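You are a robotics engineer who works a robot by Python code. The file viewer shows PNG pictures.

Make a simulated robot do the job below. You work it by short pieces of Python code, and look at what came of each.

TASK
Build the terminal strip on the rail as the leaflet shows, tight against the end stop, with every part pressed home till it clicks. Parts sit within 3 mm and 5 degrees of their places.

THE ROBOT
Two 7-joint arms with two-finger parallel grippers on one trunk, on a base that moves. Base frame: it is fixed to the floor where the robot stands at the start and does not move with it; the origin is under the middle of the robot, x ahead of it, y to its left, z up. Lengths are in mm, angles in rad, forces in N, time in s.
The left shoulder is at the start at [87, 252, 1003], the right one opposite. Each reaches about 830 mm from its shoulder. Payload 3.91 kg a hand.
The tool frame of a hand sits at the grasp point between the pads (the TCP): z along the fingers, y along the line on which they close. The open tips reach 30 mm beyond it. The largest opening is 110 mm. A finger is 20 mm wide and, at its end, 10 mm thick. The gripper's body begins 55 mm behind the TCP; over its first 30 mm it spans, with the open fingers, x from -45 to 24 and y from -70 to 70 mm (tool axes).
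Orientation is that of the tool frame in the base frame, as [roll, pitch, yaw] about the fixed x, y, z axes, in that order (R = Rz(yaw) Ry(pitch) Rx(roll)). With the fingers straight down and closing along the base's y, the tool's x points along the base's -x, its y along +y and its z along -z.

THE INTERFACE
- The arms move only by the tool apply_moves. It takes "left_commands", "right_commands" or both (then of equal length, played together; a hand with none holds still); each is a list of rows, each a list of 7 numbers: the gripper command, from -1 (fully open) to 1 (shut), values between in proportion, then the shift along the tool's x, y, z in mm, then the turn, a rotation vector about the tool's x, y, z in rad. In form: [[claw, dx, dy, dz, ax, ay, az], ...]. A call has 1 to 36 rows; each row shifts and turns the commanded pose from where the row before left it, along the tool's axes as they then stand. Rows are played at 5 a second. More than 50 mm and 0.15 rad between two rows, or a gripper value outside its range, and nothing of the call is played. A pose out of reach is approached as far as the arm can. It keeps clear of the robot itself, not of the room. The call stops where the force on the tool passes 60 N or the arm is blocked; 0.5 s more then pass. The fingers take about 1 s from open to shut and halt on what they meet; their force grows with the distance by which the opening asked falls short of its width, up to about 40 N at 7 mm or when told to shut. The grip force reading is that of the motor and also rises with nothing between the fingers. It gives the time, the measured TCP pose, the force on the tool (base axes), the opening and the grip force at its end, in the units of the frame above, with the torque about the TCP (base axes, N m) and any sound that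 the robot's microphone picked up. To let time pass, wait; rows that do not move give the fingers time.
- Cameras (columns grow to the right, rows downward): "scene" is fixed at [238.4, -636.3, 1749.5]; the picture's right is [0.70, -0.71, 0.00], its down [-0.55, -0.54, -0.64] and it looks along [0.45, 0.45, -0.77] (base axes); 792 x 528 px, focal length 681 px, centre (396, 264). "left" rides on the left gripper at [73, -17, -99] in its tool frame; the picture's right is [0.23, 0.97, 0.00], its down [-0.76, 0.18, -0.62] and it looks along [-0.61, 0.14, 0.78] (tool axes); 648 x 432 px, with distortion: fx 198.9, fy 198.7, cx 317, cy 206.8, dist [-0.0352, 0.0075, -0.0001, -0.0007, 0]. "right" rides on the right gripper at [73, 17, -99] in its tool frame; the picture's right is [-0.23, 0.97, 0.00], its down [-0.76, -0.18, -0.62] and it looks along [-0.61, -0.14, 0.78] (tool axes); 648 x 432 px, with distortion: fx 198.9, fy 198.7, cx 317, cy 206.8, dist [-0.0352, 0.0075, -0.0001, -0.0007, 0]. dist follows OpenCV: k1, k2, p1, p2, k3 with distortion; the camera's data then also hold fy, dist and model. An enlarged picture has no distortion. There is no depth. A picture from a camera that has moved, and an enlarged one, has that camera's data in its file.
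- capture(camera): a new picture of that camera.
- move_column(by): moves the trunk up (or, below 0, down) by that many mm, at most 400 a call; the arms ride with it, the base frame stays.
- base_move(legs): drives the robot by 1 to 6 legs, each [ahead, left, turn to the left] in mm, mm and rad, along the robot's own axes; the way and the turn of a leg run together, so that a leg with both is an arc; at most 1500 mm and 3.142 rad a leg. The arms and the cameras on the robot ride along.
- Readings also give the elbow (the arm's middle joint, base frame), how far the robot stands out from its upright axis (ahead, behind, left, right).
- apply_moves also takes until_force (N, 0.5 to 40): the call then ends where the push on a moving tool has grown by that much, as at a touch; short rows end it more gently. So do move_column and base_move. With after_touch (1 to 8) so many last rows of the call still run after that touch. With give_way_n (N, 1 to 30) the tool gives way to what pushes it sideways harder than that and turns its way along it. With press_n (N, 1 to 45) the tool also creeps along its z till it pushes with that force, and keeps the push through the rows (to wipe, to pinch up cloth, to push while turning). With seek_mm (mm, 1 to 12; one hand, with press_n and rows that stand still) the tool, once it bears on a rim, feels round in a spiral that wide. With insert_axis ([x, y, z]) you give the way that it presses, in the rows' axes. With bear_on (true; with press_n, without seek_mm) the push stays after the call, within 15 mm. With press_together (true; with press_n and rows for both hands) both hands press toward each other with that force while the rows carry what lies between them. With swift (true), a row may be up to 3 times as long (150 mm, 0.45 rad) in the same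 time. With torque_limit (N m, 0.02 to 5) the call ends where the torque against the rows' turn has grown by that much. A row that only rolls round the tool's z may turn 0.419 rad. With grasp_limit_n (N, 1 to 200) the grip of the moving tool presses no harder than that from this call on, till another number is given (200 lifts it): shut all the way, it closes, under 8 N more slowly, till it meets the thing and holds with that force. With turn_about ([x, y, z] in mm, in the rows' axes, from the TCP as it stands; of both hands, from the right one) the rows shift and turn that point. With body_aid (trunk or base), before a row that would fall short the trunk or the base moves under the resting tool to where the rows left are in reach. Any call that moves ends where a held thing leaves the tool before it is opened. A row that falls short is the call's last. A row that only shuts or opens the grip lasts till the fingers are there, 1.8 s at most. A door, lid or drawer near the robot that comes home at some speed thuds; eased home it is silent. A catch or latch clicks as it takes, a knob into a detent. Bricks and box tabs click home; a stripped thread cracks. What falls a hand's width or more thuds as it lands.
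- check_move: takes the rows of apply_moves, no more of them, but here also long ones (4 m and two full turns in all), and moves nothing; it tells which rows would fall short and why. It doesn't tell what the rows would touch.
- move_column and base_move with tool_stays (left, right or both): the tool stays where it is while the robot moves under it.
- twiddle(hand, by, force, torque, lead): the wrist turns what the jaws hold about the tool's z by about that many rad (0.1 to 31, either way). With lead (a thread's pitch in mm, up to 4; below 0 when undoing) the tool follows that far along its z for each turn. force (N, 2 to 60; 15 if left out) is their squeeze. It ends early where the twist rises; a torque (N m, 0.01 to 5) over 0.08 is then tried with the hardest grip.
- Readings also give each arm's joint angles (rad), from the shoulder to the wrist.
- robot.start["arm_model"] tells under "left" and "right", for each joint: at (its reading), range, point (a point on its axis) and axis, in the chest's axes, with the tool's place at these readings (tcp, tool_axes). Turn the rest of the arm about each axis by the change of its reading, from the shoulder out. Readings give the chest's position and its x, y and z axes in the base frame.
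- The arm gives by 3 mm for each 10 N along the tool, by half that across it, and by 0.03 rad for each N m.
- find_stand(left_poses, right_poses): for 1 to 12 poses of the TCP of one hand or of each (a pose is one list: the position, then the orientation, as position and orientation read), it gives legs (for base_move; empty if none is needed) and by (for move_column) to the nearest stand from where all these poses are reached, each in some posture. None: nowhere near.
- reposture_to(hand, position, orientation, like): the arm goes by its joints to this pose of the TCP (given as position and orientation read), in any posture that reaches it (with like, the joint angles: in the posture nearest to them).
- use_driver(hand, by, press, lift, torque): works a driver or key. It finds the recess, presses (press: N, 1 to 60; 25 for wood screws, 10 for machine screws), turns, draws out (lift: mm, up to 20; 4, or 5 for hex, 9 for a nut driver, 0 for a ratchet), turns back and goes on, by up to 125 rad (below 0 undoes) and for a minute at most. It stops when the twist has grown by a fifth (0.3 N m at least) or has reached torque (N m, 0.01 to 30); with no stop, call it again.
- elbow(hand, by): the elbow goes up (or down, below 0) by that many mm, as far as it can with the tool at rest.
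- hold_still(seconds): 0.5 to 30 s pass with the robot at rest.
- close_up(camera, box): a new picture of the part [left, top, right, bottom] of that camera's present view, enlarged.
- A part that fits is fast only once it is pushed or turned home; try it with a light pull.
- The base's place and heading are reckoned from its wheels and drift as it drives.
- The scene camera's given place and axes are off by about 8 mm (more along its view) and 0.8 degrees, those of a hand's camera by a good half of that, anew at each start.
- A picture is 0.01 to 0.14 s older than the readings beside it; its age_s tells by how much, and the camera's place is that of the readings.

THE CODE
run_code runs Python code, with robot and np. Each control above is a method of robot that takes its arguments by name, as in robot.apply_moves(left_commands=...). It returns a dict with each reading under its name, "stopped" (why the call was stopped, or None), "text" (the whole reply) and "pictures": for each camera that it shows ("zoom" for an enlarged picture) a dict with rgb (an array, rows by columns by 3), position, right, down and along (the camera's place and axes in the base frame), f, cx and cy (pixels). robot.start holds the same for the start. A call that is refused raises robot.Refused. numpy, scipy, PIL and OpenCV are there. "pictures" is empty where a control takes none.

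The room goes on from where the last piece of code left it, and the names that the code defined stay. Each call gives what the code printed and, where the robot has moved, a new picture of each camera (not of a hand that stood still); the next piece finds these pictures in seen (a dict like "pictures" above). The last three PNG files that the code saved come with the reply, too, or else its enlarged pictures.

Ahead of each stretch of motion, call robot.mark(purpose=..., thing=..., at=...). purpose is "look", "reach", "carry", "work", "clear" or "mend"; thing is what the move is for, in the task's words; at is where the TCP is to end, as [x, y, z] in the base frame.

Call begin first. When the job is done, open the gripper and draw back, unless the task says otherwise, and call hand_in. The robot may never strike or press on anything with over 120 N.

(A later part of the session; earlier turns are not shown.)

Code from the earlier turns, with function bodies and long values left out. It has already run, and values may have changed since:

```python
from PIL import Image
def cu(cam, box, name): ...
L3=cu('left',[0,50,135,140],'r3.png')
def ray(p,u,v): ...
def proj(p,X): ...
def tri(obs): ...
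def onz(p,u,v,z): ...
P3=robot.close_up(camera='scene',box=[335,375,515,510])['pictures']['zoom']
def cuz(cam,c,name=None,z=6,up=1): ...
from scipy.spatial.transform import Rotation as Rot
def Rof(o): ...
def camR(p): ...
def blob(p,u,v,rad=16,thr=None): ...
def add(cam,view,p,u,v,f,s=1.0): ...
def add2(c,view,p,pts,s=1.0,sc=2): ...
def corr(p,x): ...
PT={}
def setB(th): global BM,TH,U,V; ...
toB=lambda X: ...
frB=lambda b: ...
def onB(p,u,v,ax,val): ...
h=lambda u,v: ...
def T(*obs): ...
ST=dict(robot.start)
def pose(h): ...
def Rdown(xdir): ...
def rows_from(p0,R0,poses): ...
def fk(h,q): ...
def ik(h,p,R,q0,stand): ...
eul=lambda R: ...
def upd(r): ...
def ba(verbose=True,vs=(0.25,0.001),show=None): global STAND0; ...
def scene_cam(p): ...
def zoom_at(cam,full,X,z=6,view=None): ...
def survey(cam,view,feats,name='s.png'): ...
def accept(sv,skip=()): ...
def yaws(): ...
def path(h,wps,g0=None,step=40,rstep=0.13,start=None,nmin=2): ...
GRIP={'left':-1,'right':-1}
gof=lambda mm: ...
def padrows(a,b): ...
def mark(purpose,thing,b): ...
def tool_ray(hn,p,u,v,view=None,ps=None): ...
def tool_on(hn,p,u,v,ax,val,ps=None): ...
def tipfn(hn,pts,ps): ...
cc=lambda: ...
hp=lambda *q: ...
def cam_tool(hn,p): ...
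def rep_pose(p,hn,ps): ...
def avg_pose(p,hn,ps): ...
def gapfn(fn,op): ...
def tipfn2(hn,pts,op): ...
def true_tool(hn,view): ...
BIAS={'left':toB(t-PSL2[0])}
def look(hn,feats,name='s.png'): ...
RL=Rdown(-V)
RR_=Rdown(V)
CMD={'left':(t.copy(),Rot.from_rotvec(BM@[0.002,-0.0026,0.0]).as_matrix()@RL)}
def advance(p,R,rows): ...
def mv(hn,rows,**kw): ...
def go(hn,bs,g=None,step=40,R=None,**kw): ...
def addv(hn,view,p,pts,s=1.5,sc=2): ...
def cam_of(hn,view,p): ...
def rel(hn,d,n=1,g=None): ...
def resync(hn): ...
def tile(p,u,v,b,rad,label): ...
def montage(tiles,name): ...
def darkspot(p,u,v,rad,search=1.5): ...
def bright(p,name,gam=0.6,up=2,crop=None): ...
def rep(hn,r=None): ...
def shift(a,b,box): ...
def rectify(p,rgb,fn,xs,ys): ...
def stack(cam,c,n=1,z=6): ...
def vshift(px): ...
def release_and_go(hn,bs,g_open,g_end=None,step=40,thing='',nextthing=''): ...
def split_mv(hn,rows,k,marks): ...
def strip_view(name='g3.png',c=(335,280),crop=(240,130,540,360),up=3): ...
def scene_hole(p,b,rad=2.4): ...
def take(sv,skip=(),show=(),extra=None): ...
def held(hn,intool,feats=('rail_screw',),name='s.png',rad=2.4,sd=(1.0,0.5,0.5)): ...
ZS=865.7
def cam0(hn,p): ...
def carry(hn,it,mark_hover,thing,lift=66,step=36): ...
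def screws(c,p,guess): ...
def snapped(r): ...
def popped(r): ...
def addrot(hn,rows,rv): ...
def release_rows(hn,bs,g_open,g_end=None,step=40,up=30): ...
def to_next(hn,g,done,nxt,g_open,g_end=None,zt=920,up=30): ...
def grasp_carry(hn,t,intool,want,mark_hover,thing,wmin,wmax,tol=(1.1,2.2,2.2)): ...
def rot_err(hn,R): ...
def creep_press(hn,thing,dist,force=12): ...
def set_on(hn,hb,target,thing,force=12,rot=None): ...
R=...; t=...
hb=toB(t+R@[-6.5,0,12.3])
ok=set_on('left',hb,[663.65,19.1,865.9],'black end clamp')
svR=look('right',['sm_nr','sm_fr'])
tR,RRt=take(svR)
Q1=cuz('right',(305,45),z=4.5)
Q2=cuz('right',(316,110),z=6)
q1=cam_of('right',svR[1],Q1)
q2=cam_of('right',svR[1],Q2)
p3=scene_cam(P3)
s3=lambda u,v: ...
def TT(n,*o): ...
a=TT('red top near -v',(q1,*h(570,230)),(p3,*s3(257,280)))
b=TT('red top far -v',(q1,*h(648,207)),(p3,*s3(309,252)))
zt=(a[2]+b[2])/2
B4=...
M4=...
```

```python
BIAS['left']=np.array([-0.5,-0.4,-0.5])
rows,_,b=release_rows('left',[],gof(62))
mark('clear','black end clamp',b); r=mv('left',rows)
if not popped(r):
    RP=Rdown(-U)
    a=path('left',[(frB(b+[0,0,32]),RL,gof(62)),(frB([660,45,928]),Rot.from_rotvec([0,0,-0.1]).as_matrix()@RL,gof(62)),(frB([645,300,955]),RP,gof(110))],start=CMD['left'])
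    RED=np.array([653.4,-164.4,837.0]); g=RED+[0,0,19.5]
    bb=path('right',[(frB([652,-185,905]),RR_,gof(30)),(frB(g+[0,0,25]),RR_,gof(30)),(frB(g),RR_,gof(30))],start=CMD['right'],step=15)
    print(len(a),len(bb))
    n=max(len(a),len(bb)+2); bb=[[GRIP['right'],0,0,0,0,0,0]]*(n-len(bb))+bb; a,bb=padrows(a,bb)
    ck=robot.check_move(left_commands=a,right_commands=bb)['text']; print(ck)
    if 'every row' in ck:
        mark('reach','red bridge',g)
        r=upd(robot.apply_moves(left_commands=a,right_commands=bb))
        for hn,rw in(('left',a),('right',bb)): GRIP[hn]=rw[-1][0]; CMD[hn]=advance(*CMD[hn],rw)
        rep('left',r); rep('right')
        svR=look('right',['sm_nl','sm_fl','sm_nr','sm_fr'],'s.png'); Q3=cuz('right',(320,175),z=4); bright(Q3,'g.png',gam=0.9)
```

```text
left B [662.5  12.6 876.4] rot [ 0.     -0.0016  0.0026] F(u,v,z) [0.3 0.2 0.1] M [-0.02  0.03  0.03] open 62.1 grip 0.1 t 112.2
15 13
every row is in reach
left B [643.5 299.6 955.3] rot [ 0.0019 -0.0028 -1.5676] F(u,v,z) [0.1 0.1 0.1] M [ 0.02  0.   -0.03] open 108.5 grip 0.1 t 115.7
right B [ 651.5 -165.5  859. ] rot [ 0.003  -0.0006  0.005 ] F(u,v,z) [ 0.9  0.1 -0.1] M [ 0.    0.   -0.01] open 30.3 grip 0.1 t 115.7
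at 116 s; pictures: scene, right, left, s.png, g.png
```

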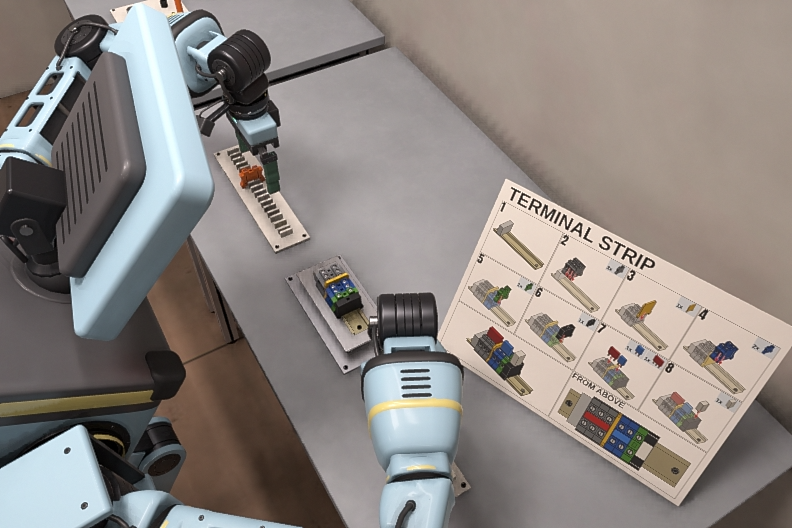

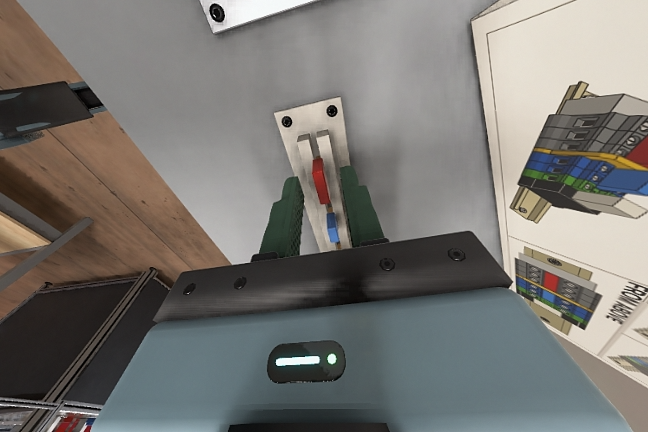

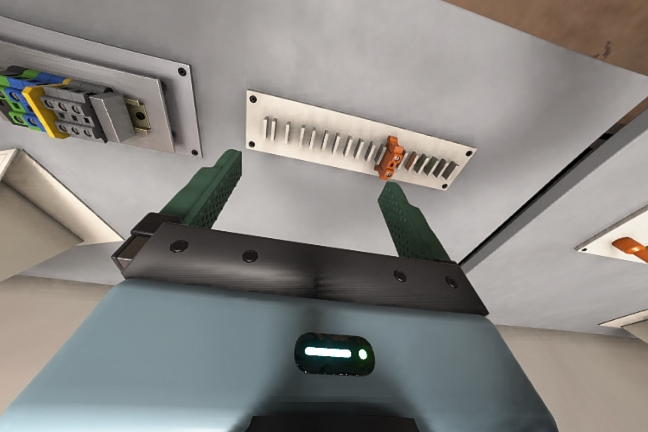

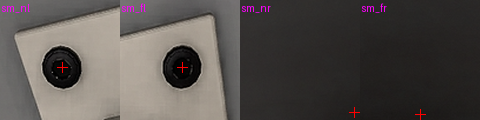

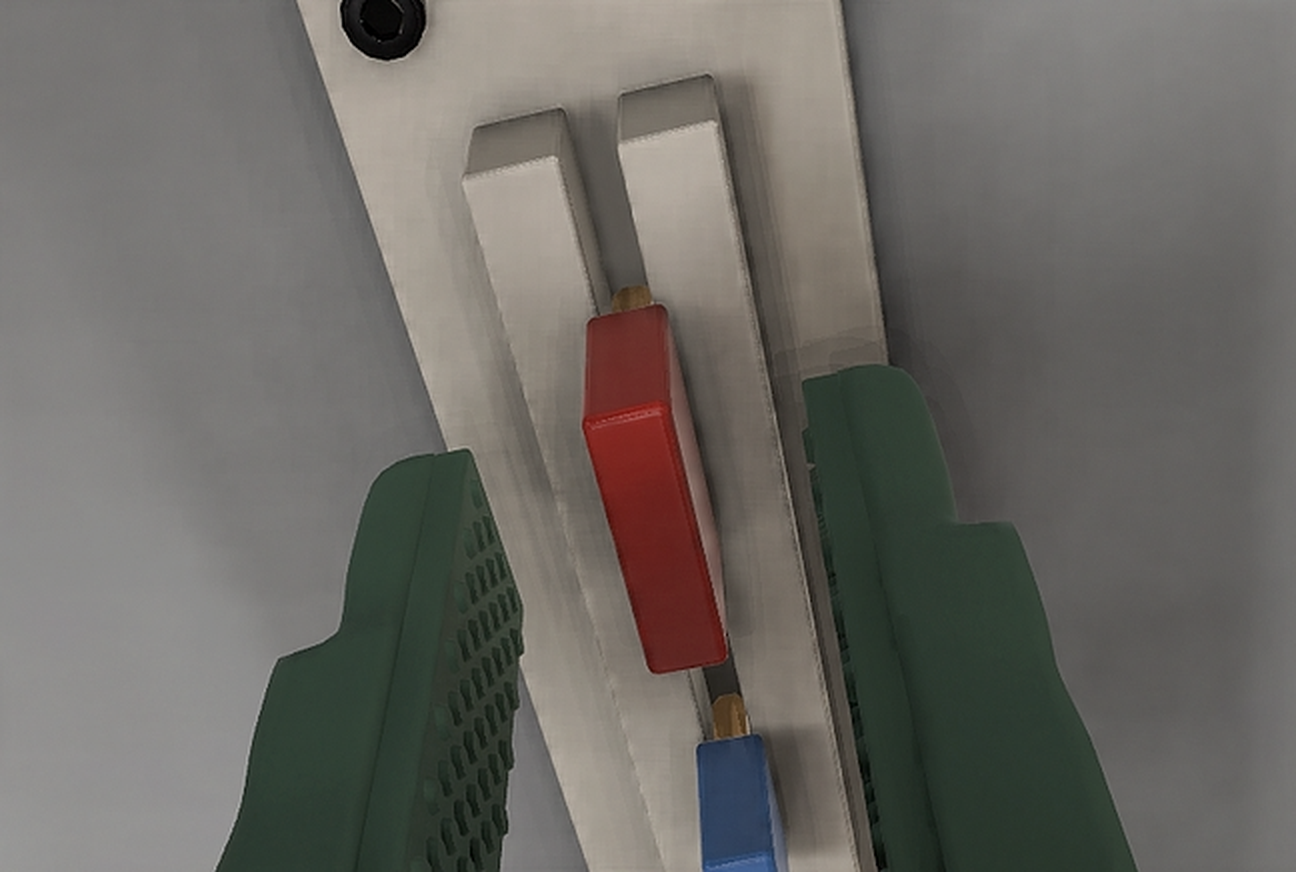

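```python
svR=look('right',['sm_nl','sm_fl','base_nr'],'s.png'); tR,RRt=take(svR)
q3=cam_of('right',svR[1],Q3)
for n,x,y in(('+v near',(583,421),(143,102)),('+v far',(669,402),(193,77)),('-v near',(648,674),(257,280)),('-v far',(729,660),(309,252))): TT(n,(q3,*h(*x)),(p3,*s3(*y)))
print('red top in tool',(RRt.T@(frB(RED)-tR)).round(1))
print('pin tip, u=653.4 plane',onB(q3,*h(631,286),1,-164.4+10.2+1.5).round(1),'body bottom',onB(q3,*h(626,311),1,-149.9).round(1))
svL=look('left',['base_nl','base_fl','rail_screw2','tray_nr','tray_fr','hs1','hs2','hs3'],'s2.png')
Z9=strip_view(crop=(250,140,640,500),up=2)
print('holes',[scene_hole(Z9,[663.4,v,ZS]).round(2) for v in(85.5,75.4,50.8,40.6,30.4)],scene_hole(Z9,[663.4,19.1,865.9]).round(2))
```

```text
right34 true [ 653.3 -164.6  857.4] bias [ 1.8  0.9 -1.6] rot [0.0015 0.0007 0.0066] max res 2.1
+v near [ 649.9 -149.8  836.7] [0.0, 0.0]
+v far [ 657.4 -149.8  836.3] [0.1, 0.1]
-v near [ 649.6 -178.1  836.6] [0.0, 0.0]
-v far [ 657.4 -178.1  836.5] [0.2, 0.2]
red top in tool [ 0.2  0.1 20.4]
pin tip, u=653.4 plane [ 653.5 -152.7  804.4] body bottom [ 653.6 -149.9  816.3]
holes [array([663.5 ,  85.49, 865.7 ]), array([663.5 ,  75.33, 865.7 ]), array([663.46,  50.82, 865.7 ]), array([663.51,  40.55, 865.7 ]), array([663.46,  30.33, 865.7 ])] [663.36  18.94 865.9 ]
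at 116 s; pictures: s.png, s2.png, g3.png
```

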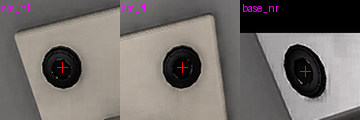

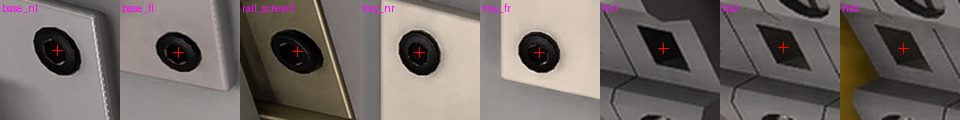

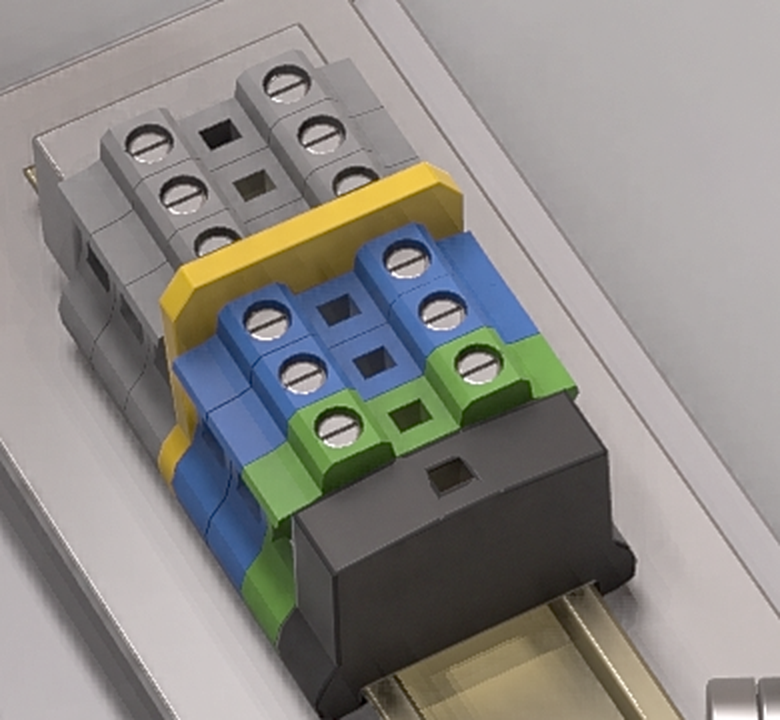

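```python
PT['hs7']=frB([663.45,19.0,865.9])
tL,RLt=take(svL)
RED=np.array([653.6,-164.0,836.5])
CMD['right']=(0.5*(tR+CMD['right'][0]),CMD['right'][1])
mark('reach','red bridge',toB(tR))
r=mv('right',rel('right',[0.1,0.2,-0.8],1,g=gof(16))+[[1,0,0,0,0,0,0]])
svR=look('right',['sm_nl','sm_fl','base_nr'],'s.png'); tR,RRt=take(svR); itr=RRt.T@(frB(RED)-tR); print('red top in tool',itr.round(1)); itr[1]=0
Q4=cuz('right',(320,175),z=4)
def carry_small(it,top_hover,thing):
    hover=np.array(top_hover)-toB(RR_@np.array(it)); b0=toB(CMD['right'][0]); mark('carry',thing,hover)
    return go('right',[b0+[0,0,30],[b0[0]+1,b0[1]+18,b0[2]+52],[hover[0],min(hover[1]-30,-15),944],[hover[0],hover[1]-4,944],hover+[0,0,10],hover],step=32)
if 4<ST['right_opening']<10:
    r=carry_small(itr,[663.5,75.3,865.7+5+12+20.2],'red bridge')
    svR=look('right',['rail_screw2','base_nl','base_fl','hs1','rail_screw'],'s.png')
    Q5=cuz('right',(320,165),z=5); bright(Q5,'g.png',gam=0.7)
    Lz=zoom_at('left',robot.capture(camera='left')['pictures']['left'],frB([663.5,72,875]),z=6); bright(Lz,'g2.png',gam=0.7)
```

```text
left35 true [642.3 300.6 956. ] bias [-1.1  1.   0.7] rot [ 8.0000e-04 -3.0000e-04 -1.5694e+00] max res 2.1
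right B [ 654.1 -165.7  856.2] rot [ 0.003  -0.0006  0.005 ] F(u,v,z) [ 0.9  0.  -0.6] M [ 0.01  0.   -0.01] open 7.0 grip 39.8 t 116.6
right36 true [ 653.7 -163.9  856. ] bias [-0.4  1.8 -0.2] rot [0.0019 0.0003 0.0064] max res 1.6
red top in tool [-0.1 -0.1 19.5]
right B [662.4  74.  922.7] rot [ 0.003  -0.0006  0.005 ] F(u,v,z) [-0.5  0.7  0.3] M [0.02 0.01 0.01] open 7.0 grip 39.9 t 119.3
at 119 s; pictures: scene, right, s.png, g.png, g2.png
```

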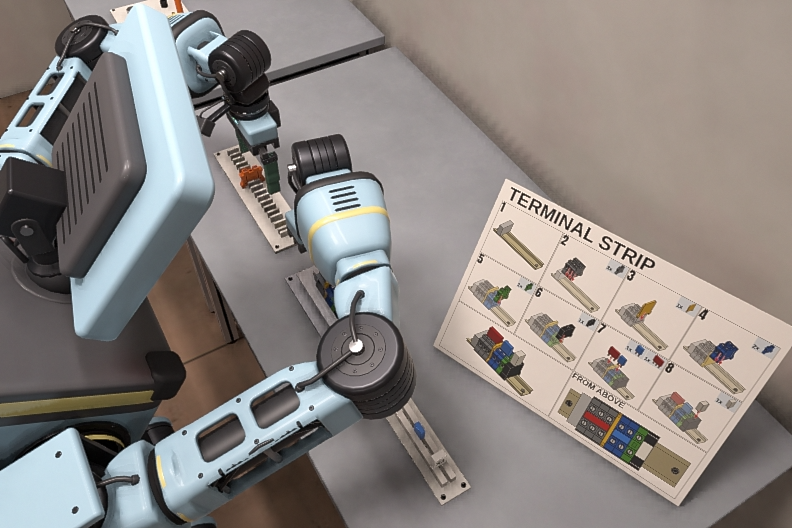

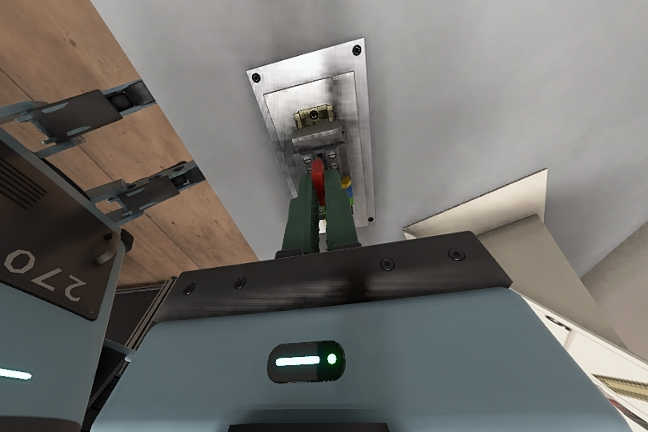

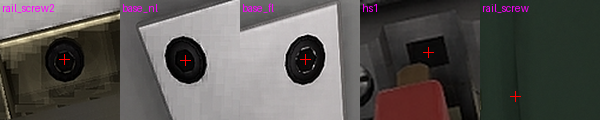

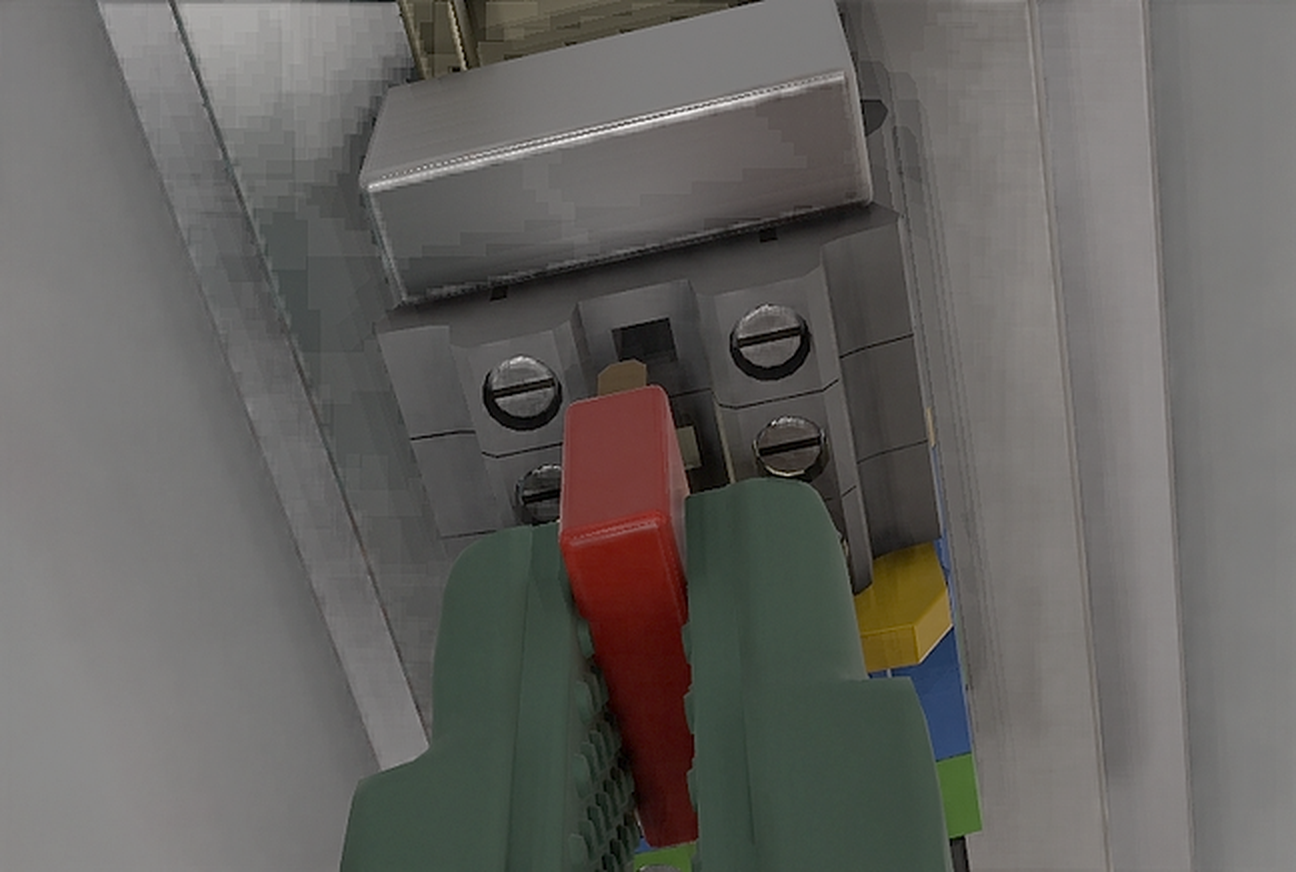

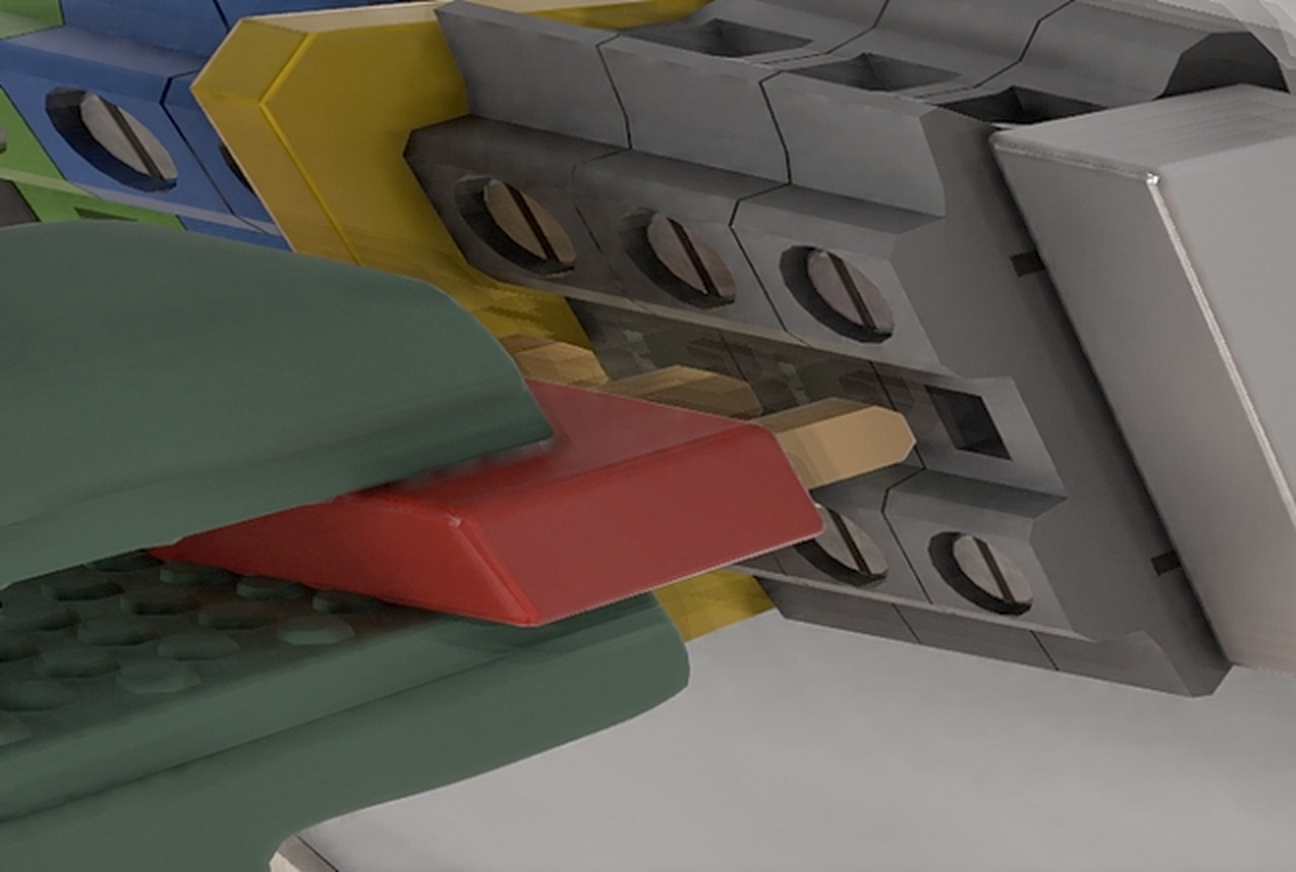

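```python
tR,RRt=take(svR,skip=('hs1','rail_screw'))
svL=look('left',['base_nl','base_fl','rail_screw2','tray_nr','tray_fr'],'s2.png'); take(svL)
q5=cam_of('right',svR[1],Q5); lz=cam_of('left',svL[1],Lz)
H1=TT('socket 1',(q5,*h(645,339)),(lz,*h(967,421)))
P_=[TT(n,(q5,*h(*x)),(lz,*h(*y))) for n,x,y in(('bottom near',(565,403),(772,423)),('bottom far',(665,384),(826,534)),('top near',(559,541),(462,517)),('top far',(666,516),(536,626)),('pin tip',(622,362),(910,438)))]
print('by hand pose: top centre',toB(tR+RRt@itr).round(1))
print('socket on z plane',onB(q5,*h(645,339),2,ZS).round(1),onB(lz,*h(967,421),2,ZS).round(1))
Image.new('RGB',(8,8)).save('z.png')
```

```text
right37 true [662.3  75.7 922.2] bias [-0.1  1.7 -0.5] rot [0.0022 0.0001 0.0049] max res 1.1
left38 true [642.9 300.  954.3] bias [-0.7  0.4 -0.2] rot [-3.0000e-04  9.0000e-04 -1.5697e+00] max res 0.5
socket 1 [663.7  86.1 865. ] [0.1, 0.1]
bottom near [658.2  90.  882.1] [0.1, 0.1]
bottom far [666.1  89.9 882.4] [0.1, 0.1]
top near [658.4  89.8 902.6] [0.4, 0.4]
top far [665.9  89.7 902.2] [0.3, 0.3]
pin tip [662.3  88.  871.9] [0.3, 0.3]
by hand pose: top centre [662.3  75.6 902.7]
socket on z plane [663.8  86.5 865.7] [663.3  86.7 865.7]
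at 119 s; pictures: s2.png, z.png
```

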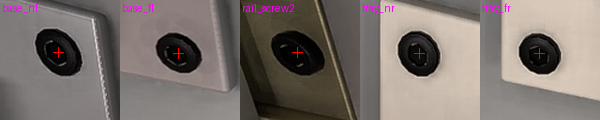

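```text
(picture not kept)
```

```python
for k,v in dict(hs1=86.0,hs2=75.8,hs3=65.62,hs4=51.3,hs5=41.05,hs6=30.82).items(): PT[k]=frB([663.7,v,865.0])
PT['hs7']=frB([663.65,19.5,865.2])
CMD['right']=(tR.copy(),CMD['right'][1]); zr0=pose('right')[0][2]
mark('carry','red bridge',toB(tR)+[1.5,0.2,-17.2])
r=mv('right',rel('right',[1.3,0.15,-2.5],1)+rel('right',[0,0,-2.5],1)+rel('right',[0,0,-14],10),until_force=2.5)
if r['stopped']: resync('right')
print('went down',zr0-pose('right')[0][2])
Q6=cuz('right',(320,165),z=5); bright(Q6,'g.png',gam=0.7,up=1)
Lz2=zoom_at('left',robot.capture(camera='left')['pictures']['left'],frB([663.5,72,875]),z=6); bright(Lz2,'g2.png',gam=0.7)
```

```text
right B [663.4  75.7 905.2] rot [ 0.     -0.0006  0.005 ] F(u,v,z) [-0.2 -1.   1. ] M [-0.11 -0.02  0.03] open 7.0 grip 40.3 t 122.2
  > heard: snap
  > stopped in row 12 (right hand): the force on the tool changed by as much as was asked; the commanded pose now lies on the row's line, as far along as the tool got
went down 17.5
at 122 s; pictures: scene, right, g.png, g2.png
```

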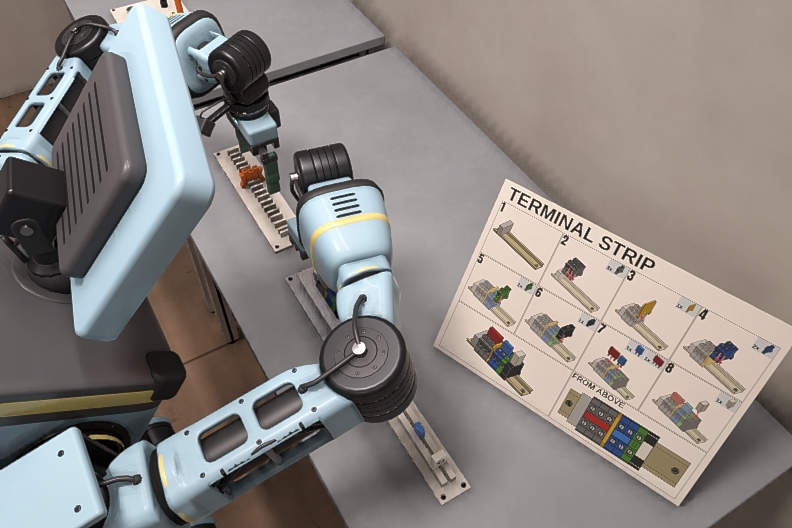

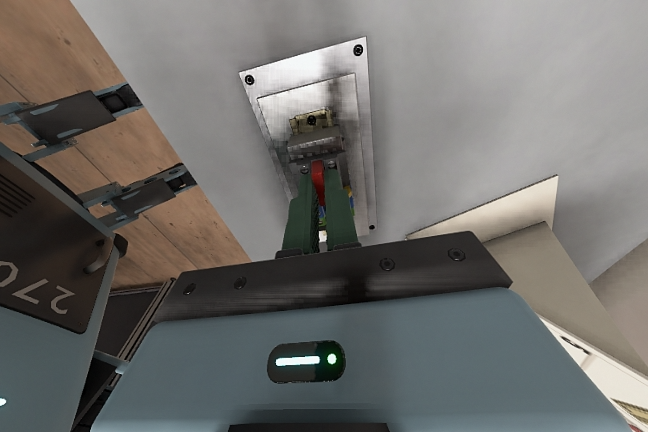

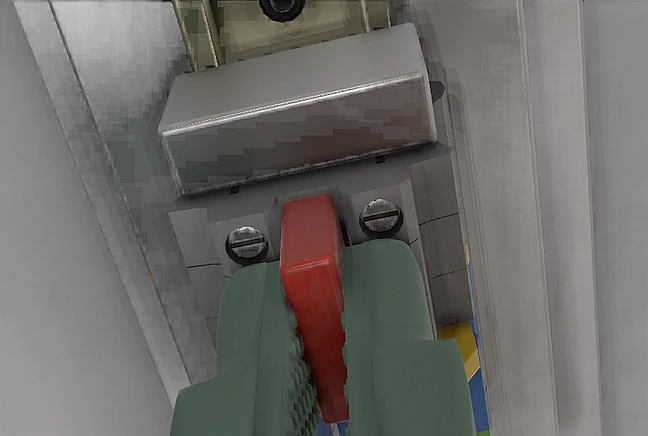

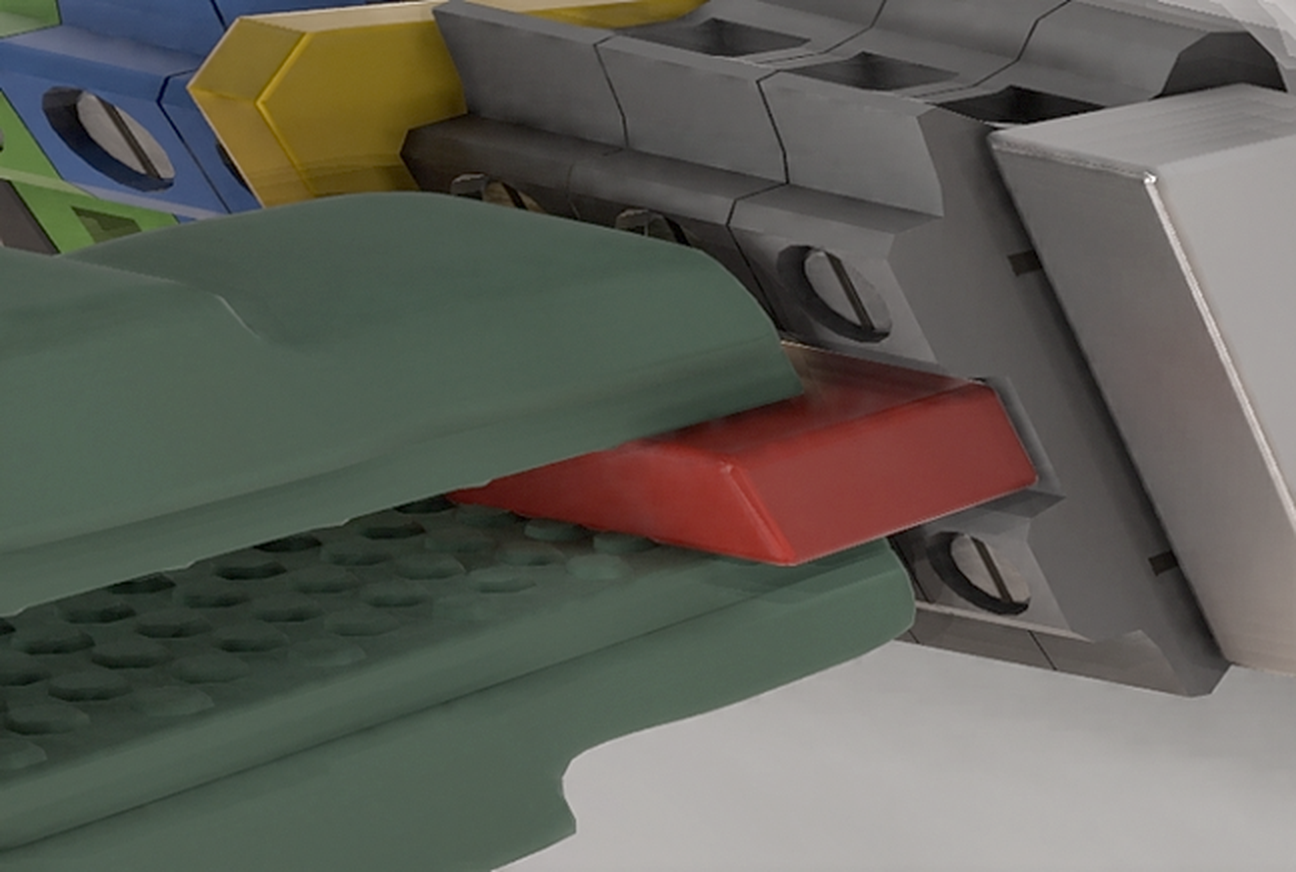

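```python
BIAS['right']=np.array([0.2,1.3,-0.7])
BLUE=np.array([653.6,-214.0,836.6]); g=BLUE+[0,-3,19.5]
def to_next_r(g,done,nxt,g_open,g_end):
    b=toB(pose('right')[0])
    rows,rows2,b=release_rows('right',[[b[0]-1,b[1]-28,932],[g[0]+1,g[1]+35,905],g+[0,0,28],g],g_open,g_end,up=22)
    mark('clear',done,b); r=mv('right',rows[1:] if abs(rows[0][3])<0.8 else rows)
    if popped(r): print('POP on release'); return False
    st=CMD['right']
    rows2=path('right',[(frB(b+[0,0,22]),RR_,g_open)]+[(frB(x),RR_,g_end) for x in([b[0]-1,b[1]-28,932],[g[0]+1,g[1]+35,908],g+[0,0,26],g)],start=st,step=36)
    mark('reach',nxt,g); r=mv('right',rows2); return not popped(r)
ok=to_next_r(g,'red bridge','blue bridge',gof(26),gof(26))
svR=look('right',['sm_nl','sm_fl'],'s.png'); tR,RRt=take(svR); print('blue top in tool',(RRt.T@(frB(BLUE)-tR)).round(1))
Q7=cuz('right',(320,175),z=4); bright(Q7,'g.png',gam=0.9)
Z10=strip_view(crop=(250,120,640,500),up=2)
```

```text
right B [663.   75.7 904.8] rot [ 0.     -0.0006  0.005 ] F(u,v,z) [-0.5 -0.2  0.4] M [0. 0. 0.] open 25.6 grip 0.0 t 122.8
  > left_mean force: [0.27, 0.34, -0.04]
  > right_mean force: [0.5, -0.29, 0.43]
right B [ 654.9 -218.6  856.9] rot [ 0.     -0.0006  0.005 ] F(u,v,z) [ 0.1 -0.6 -0.8] M [ 0.   -0.02 -0.03] open 25.6 grip 0.2 t 125.3
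right39 true [ 654.8 -218.   856.8] bias [-0.2  0.6 -0.1] rot [-0.0003  0.0013  0.0058] max res 0.8
blue top in tool [ 4.  -1.1 20.2]
at 125 s; pictures: scene, right, s.png, g.png, g3.png
```

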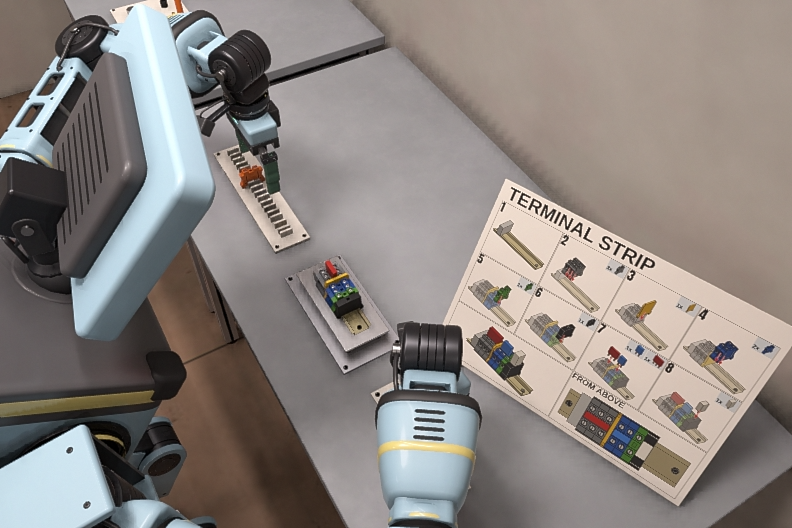

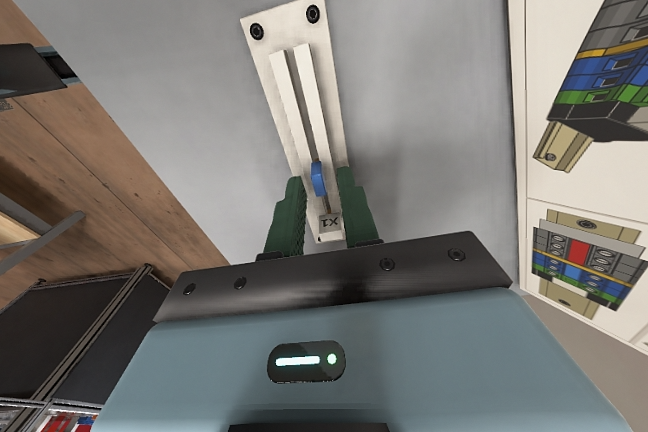

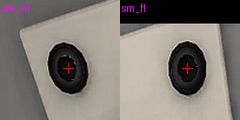

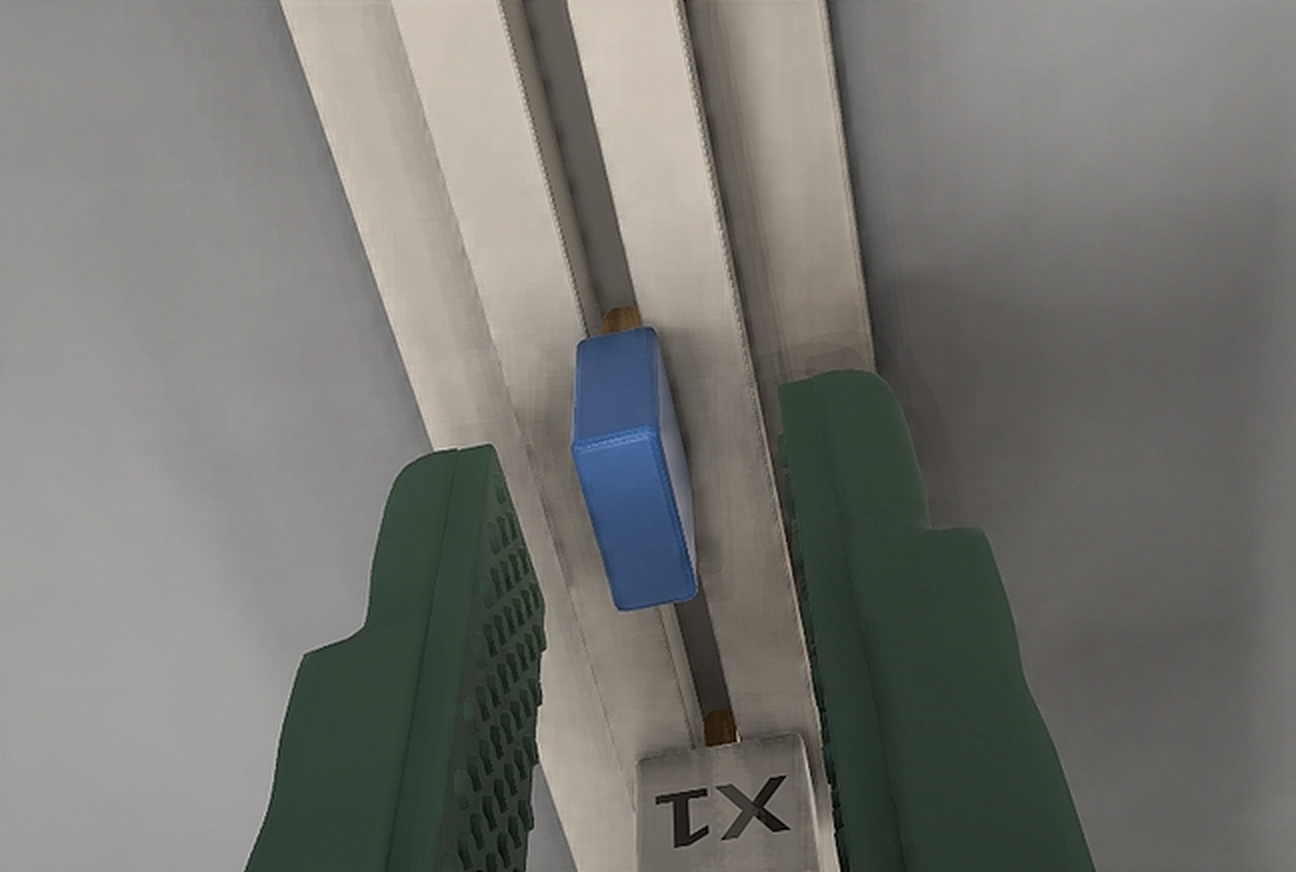

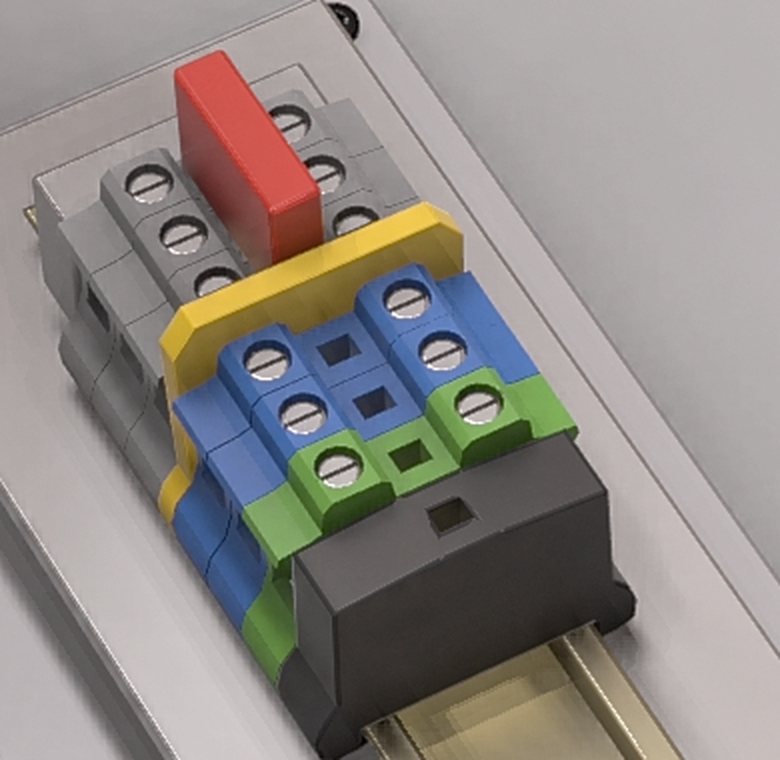

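```python
q7=cam_of('right',svR[1],Q7)
B4=[TT('blue',(q7,*h(*x)),(p3,*s3(*y))) for x,y in(((571,444),(372,451)),((656,427),(424,424)),((698,597),(502,542)),((616,612),(451,571)))]
BLUE=np.mean(B4,0); print(BLUE.round(1))
CMD['right']=(0.5*(tR+CMD['right'][0]),CMD['right'][1])
mark('reach','blue bridge',toB(tR))
r=mv('right',rel('right',[-0.8,0,-0.3],1,g=gof(16))+[[1,0,0,0,0,0,0]])
svR=look('right',['sm_nl','sm_fl'],'s.png'); tR,RRt=take(svR); itb=RRt.T@(frB(BLUE)-tR); print('blue top in tool',itb.round(1)); itb[1]=0
if 4<ST['right_opening']<10:
    r=carry_small(itb,[663.9,45.9,902.2],'blue bridge')
    svR=look('right',['rail_screw2','base_nl','base_fl','base_fr'],'s.png')
    Q8=cuz('right',(320,165),z=5); bright(Q8,'g.png',gam=0.7)
    svL=look('left',['base_nl','base_fl','rail_screw2','tray_nr','tray_fr'],'s2.png')
    Lz3=zoom_at('left',robot.capture(camera='left')['pictures']['left'],frB([663.5,50,882]),z=6); bright(Lz3,'g2.png',gam=0.7)
    import os; os.remove('s2.png')
```

```text
blue [ 649.9 -204.9  836.5] [0.0, 0.0]
blue [ 657.4 -205.   836.3] [0.0, 0.0]
blue [ 657.4 -223.2  836.6] [0.2, 0.2]
blue [ 649.8 -223.2  836.7] [0.0, 0.0]
[ 653.6 -214.1  836.5]
right B [ 654.7 -218.7  857. ] rot [ 0.     -0.0006  0.005 ] F(u,v,z) [0.1 0.4 0.4] M [-0.01  0.03  0.02] open 6.8 grip 40.1 t 126.3
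right40 true [ 654.5 -218.1  856.9] bias [-0.2  0.5 -0.1] rot [-0.0005  0.0014  0.0058] max res 0.8
blue top in tool [ 4.1 -0.8 20.4]
right B [665.   40.6 923.8] rot [ 0.     -0.0006  0.005 ] F(u,v,z) [-0.1 -0.5  0. ] M [-0.03 -0.01  0.03] open 6.8 grip 39.4 t 129.2
at 129 s; pictures: scene, right, s.png, g.png, g2.png
```

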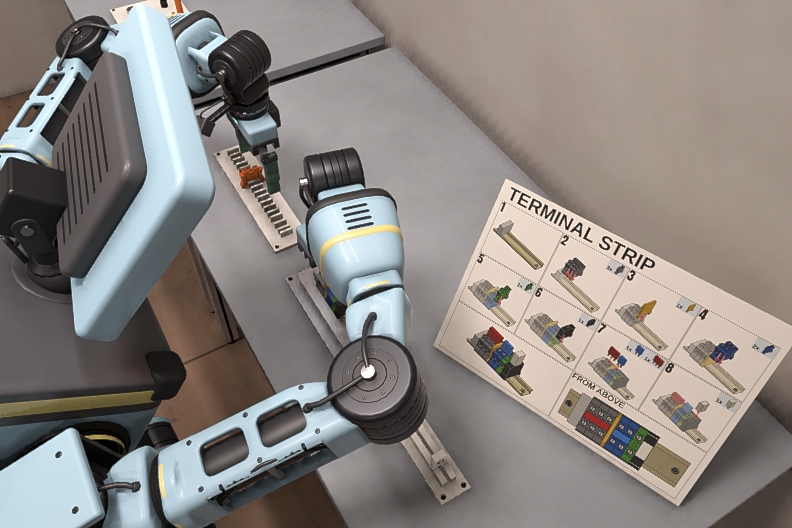

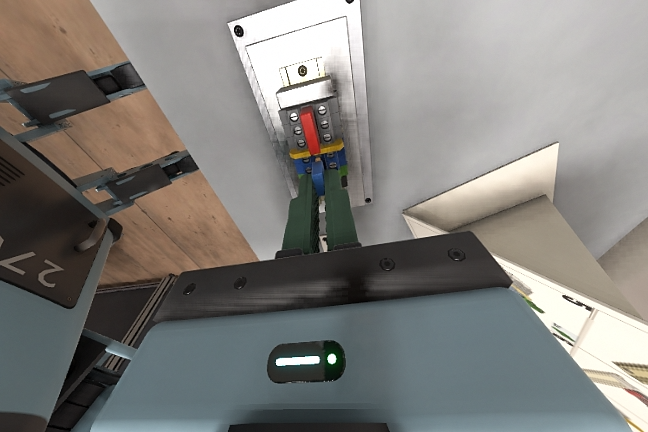

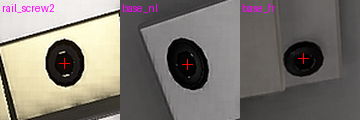

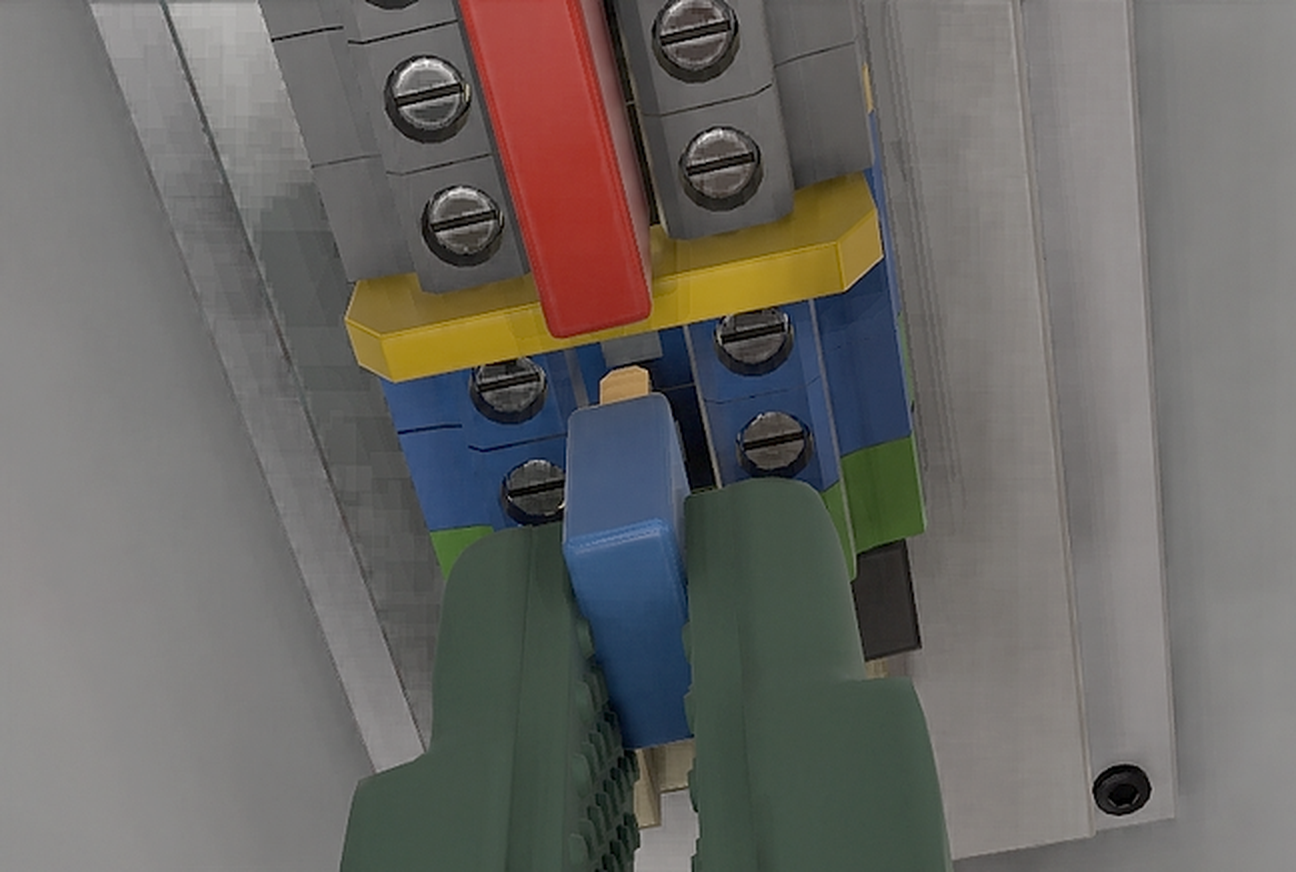

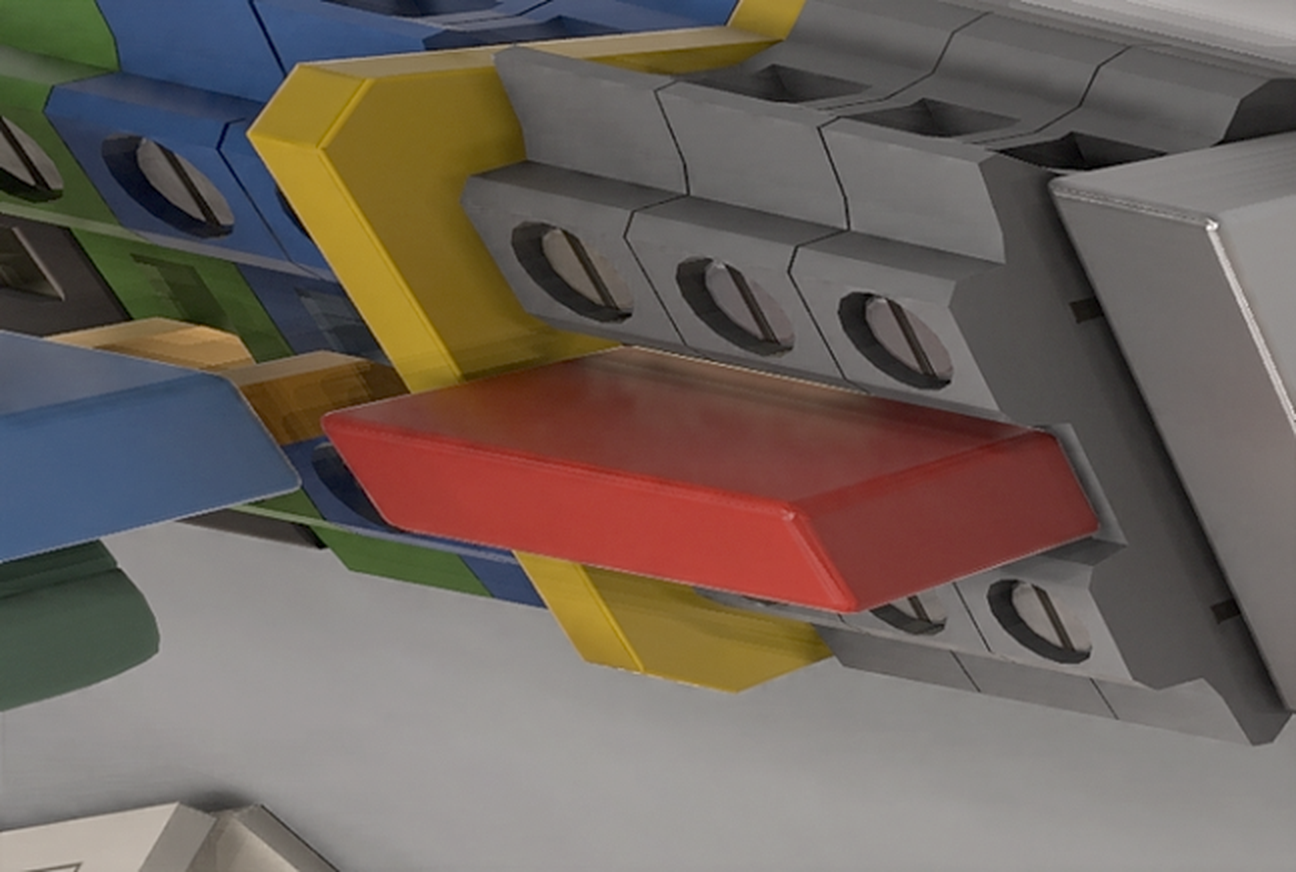

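```python
tR,RRt=take(svR); take(svL)
q8=cam_of('right',svR[1],Q8); lz=cam_of('left',svL[1],Lz3)
P_=[TT(n,(q8,*h(*x)),(lz,*h(*y))) for n,x,y in(('bottom near',(568,410),(229,376)),('bottom far',(667,391),(304,488)),('plate near -v',(391,383),(247,133)),('plate far -v',(845,292),(585,661)),('plate near +v',(380,338),(321,150)),('plate far +v',(836,243),(641,671)),('red top near -v',(552,339),(320,417)),('red top far -v',(652,319),(392,528)))]
print('by hand pose: top centre',toB(tR+RRt@itb).round(1))
print('socket edge',onB(q8,*h(607,367),2,865).round(1),onB(q8,*h(663,356),2,865).round(1))
```

```text
right41 true [663.8  41.3 924. ] bias [-1.2  0.7  0.2] rot [-0.0021  0.0016  0.0053] max res 1.4
left42 true [642.9 300.  954.4] bias [-0.6  0.4 -0.2] rot [-1.0000e-04  1.0000e-03 -1.5696e+00] max res 0.5
bottom near [659.7  54.6 883.5] [0.1, 0.1]
bottom far [667.4  54.3 883.3] [0.0, 0.0]
plate near -v [645.3  56.5 875.9] [0.2, 0.2]
plate far -v [682.2  55.8 875.4] [0.1, 0.1]
plate near +v [645.5  60.3 875.6] [0.2, 0.2]
plate far +v [682.1  60.  875.6] [0.1, 0.1]
red top near -v [660.2  61.4 885.6] [0.2, 0.2]
red top far -v [667.8  61.3 885.6] [0.1, 0.1]
by hand pose: top centre [663.8  45.3 903.5]
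socket edge [661.3  49.  865. ] [666.2  48.9 865. ]
at 129 s; pictures: none, as the robot has not moved
```

```python
CMD['right']=(tR.copy(),CMD['right'][1]); zr0=pose('right')[0][2]
mark('carry','blue bridge',toB(tR)+[0,0.65,-18.4])
r=mv('right',rel('right',[0,0.6,-3],1)+rel('right',[0,0,-3],1)+rel('right',[0,0,-14.5],10),until_force=2.5)
if r['stopped']: resync('right')
print('went down',zr0-pose('right')[0][2])
Q9=cuz('right',(320,165),z=5); bright(Q9,'g.png',gam=0.7,up=1)
Lz4=zoom_at('left',robot.capture(camera='left')['pictures']['left'],frB([663.5,50,882]),z=6); bright(Lz4,'g2.png',gam=0.7,up=1)
```

```text
right B [663.8  40.9 906.4] rot [-0.003  -0.0016  0.005 ] F(u,v,z) [0.4 0.9 0.1] M [-0.08  0.01  0.02] open 6.8 grip 40.0 t 132.3
  > heard: snap
  > stopped in row 12 (right hand): the force on the tool changed by as much as was asked; the commanded pose now lies on the row's line, as far along as the tool got
went down 17.399999999999977
at 132 s; pictures: scene, right, g.png, g2.png
```

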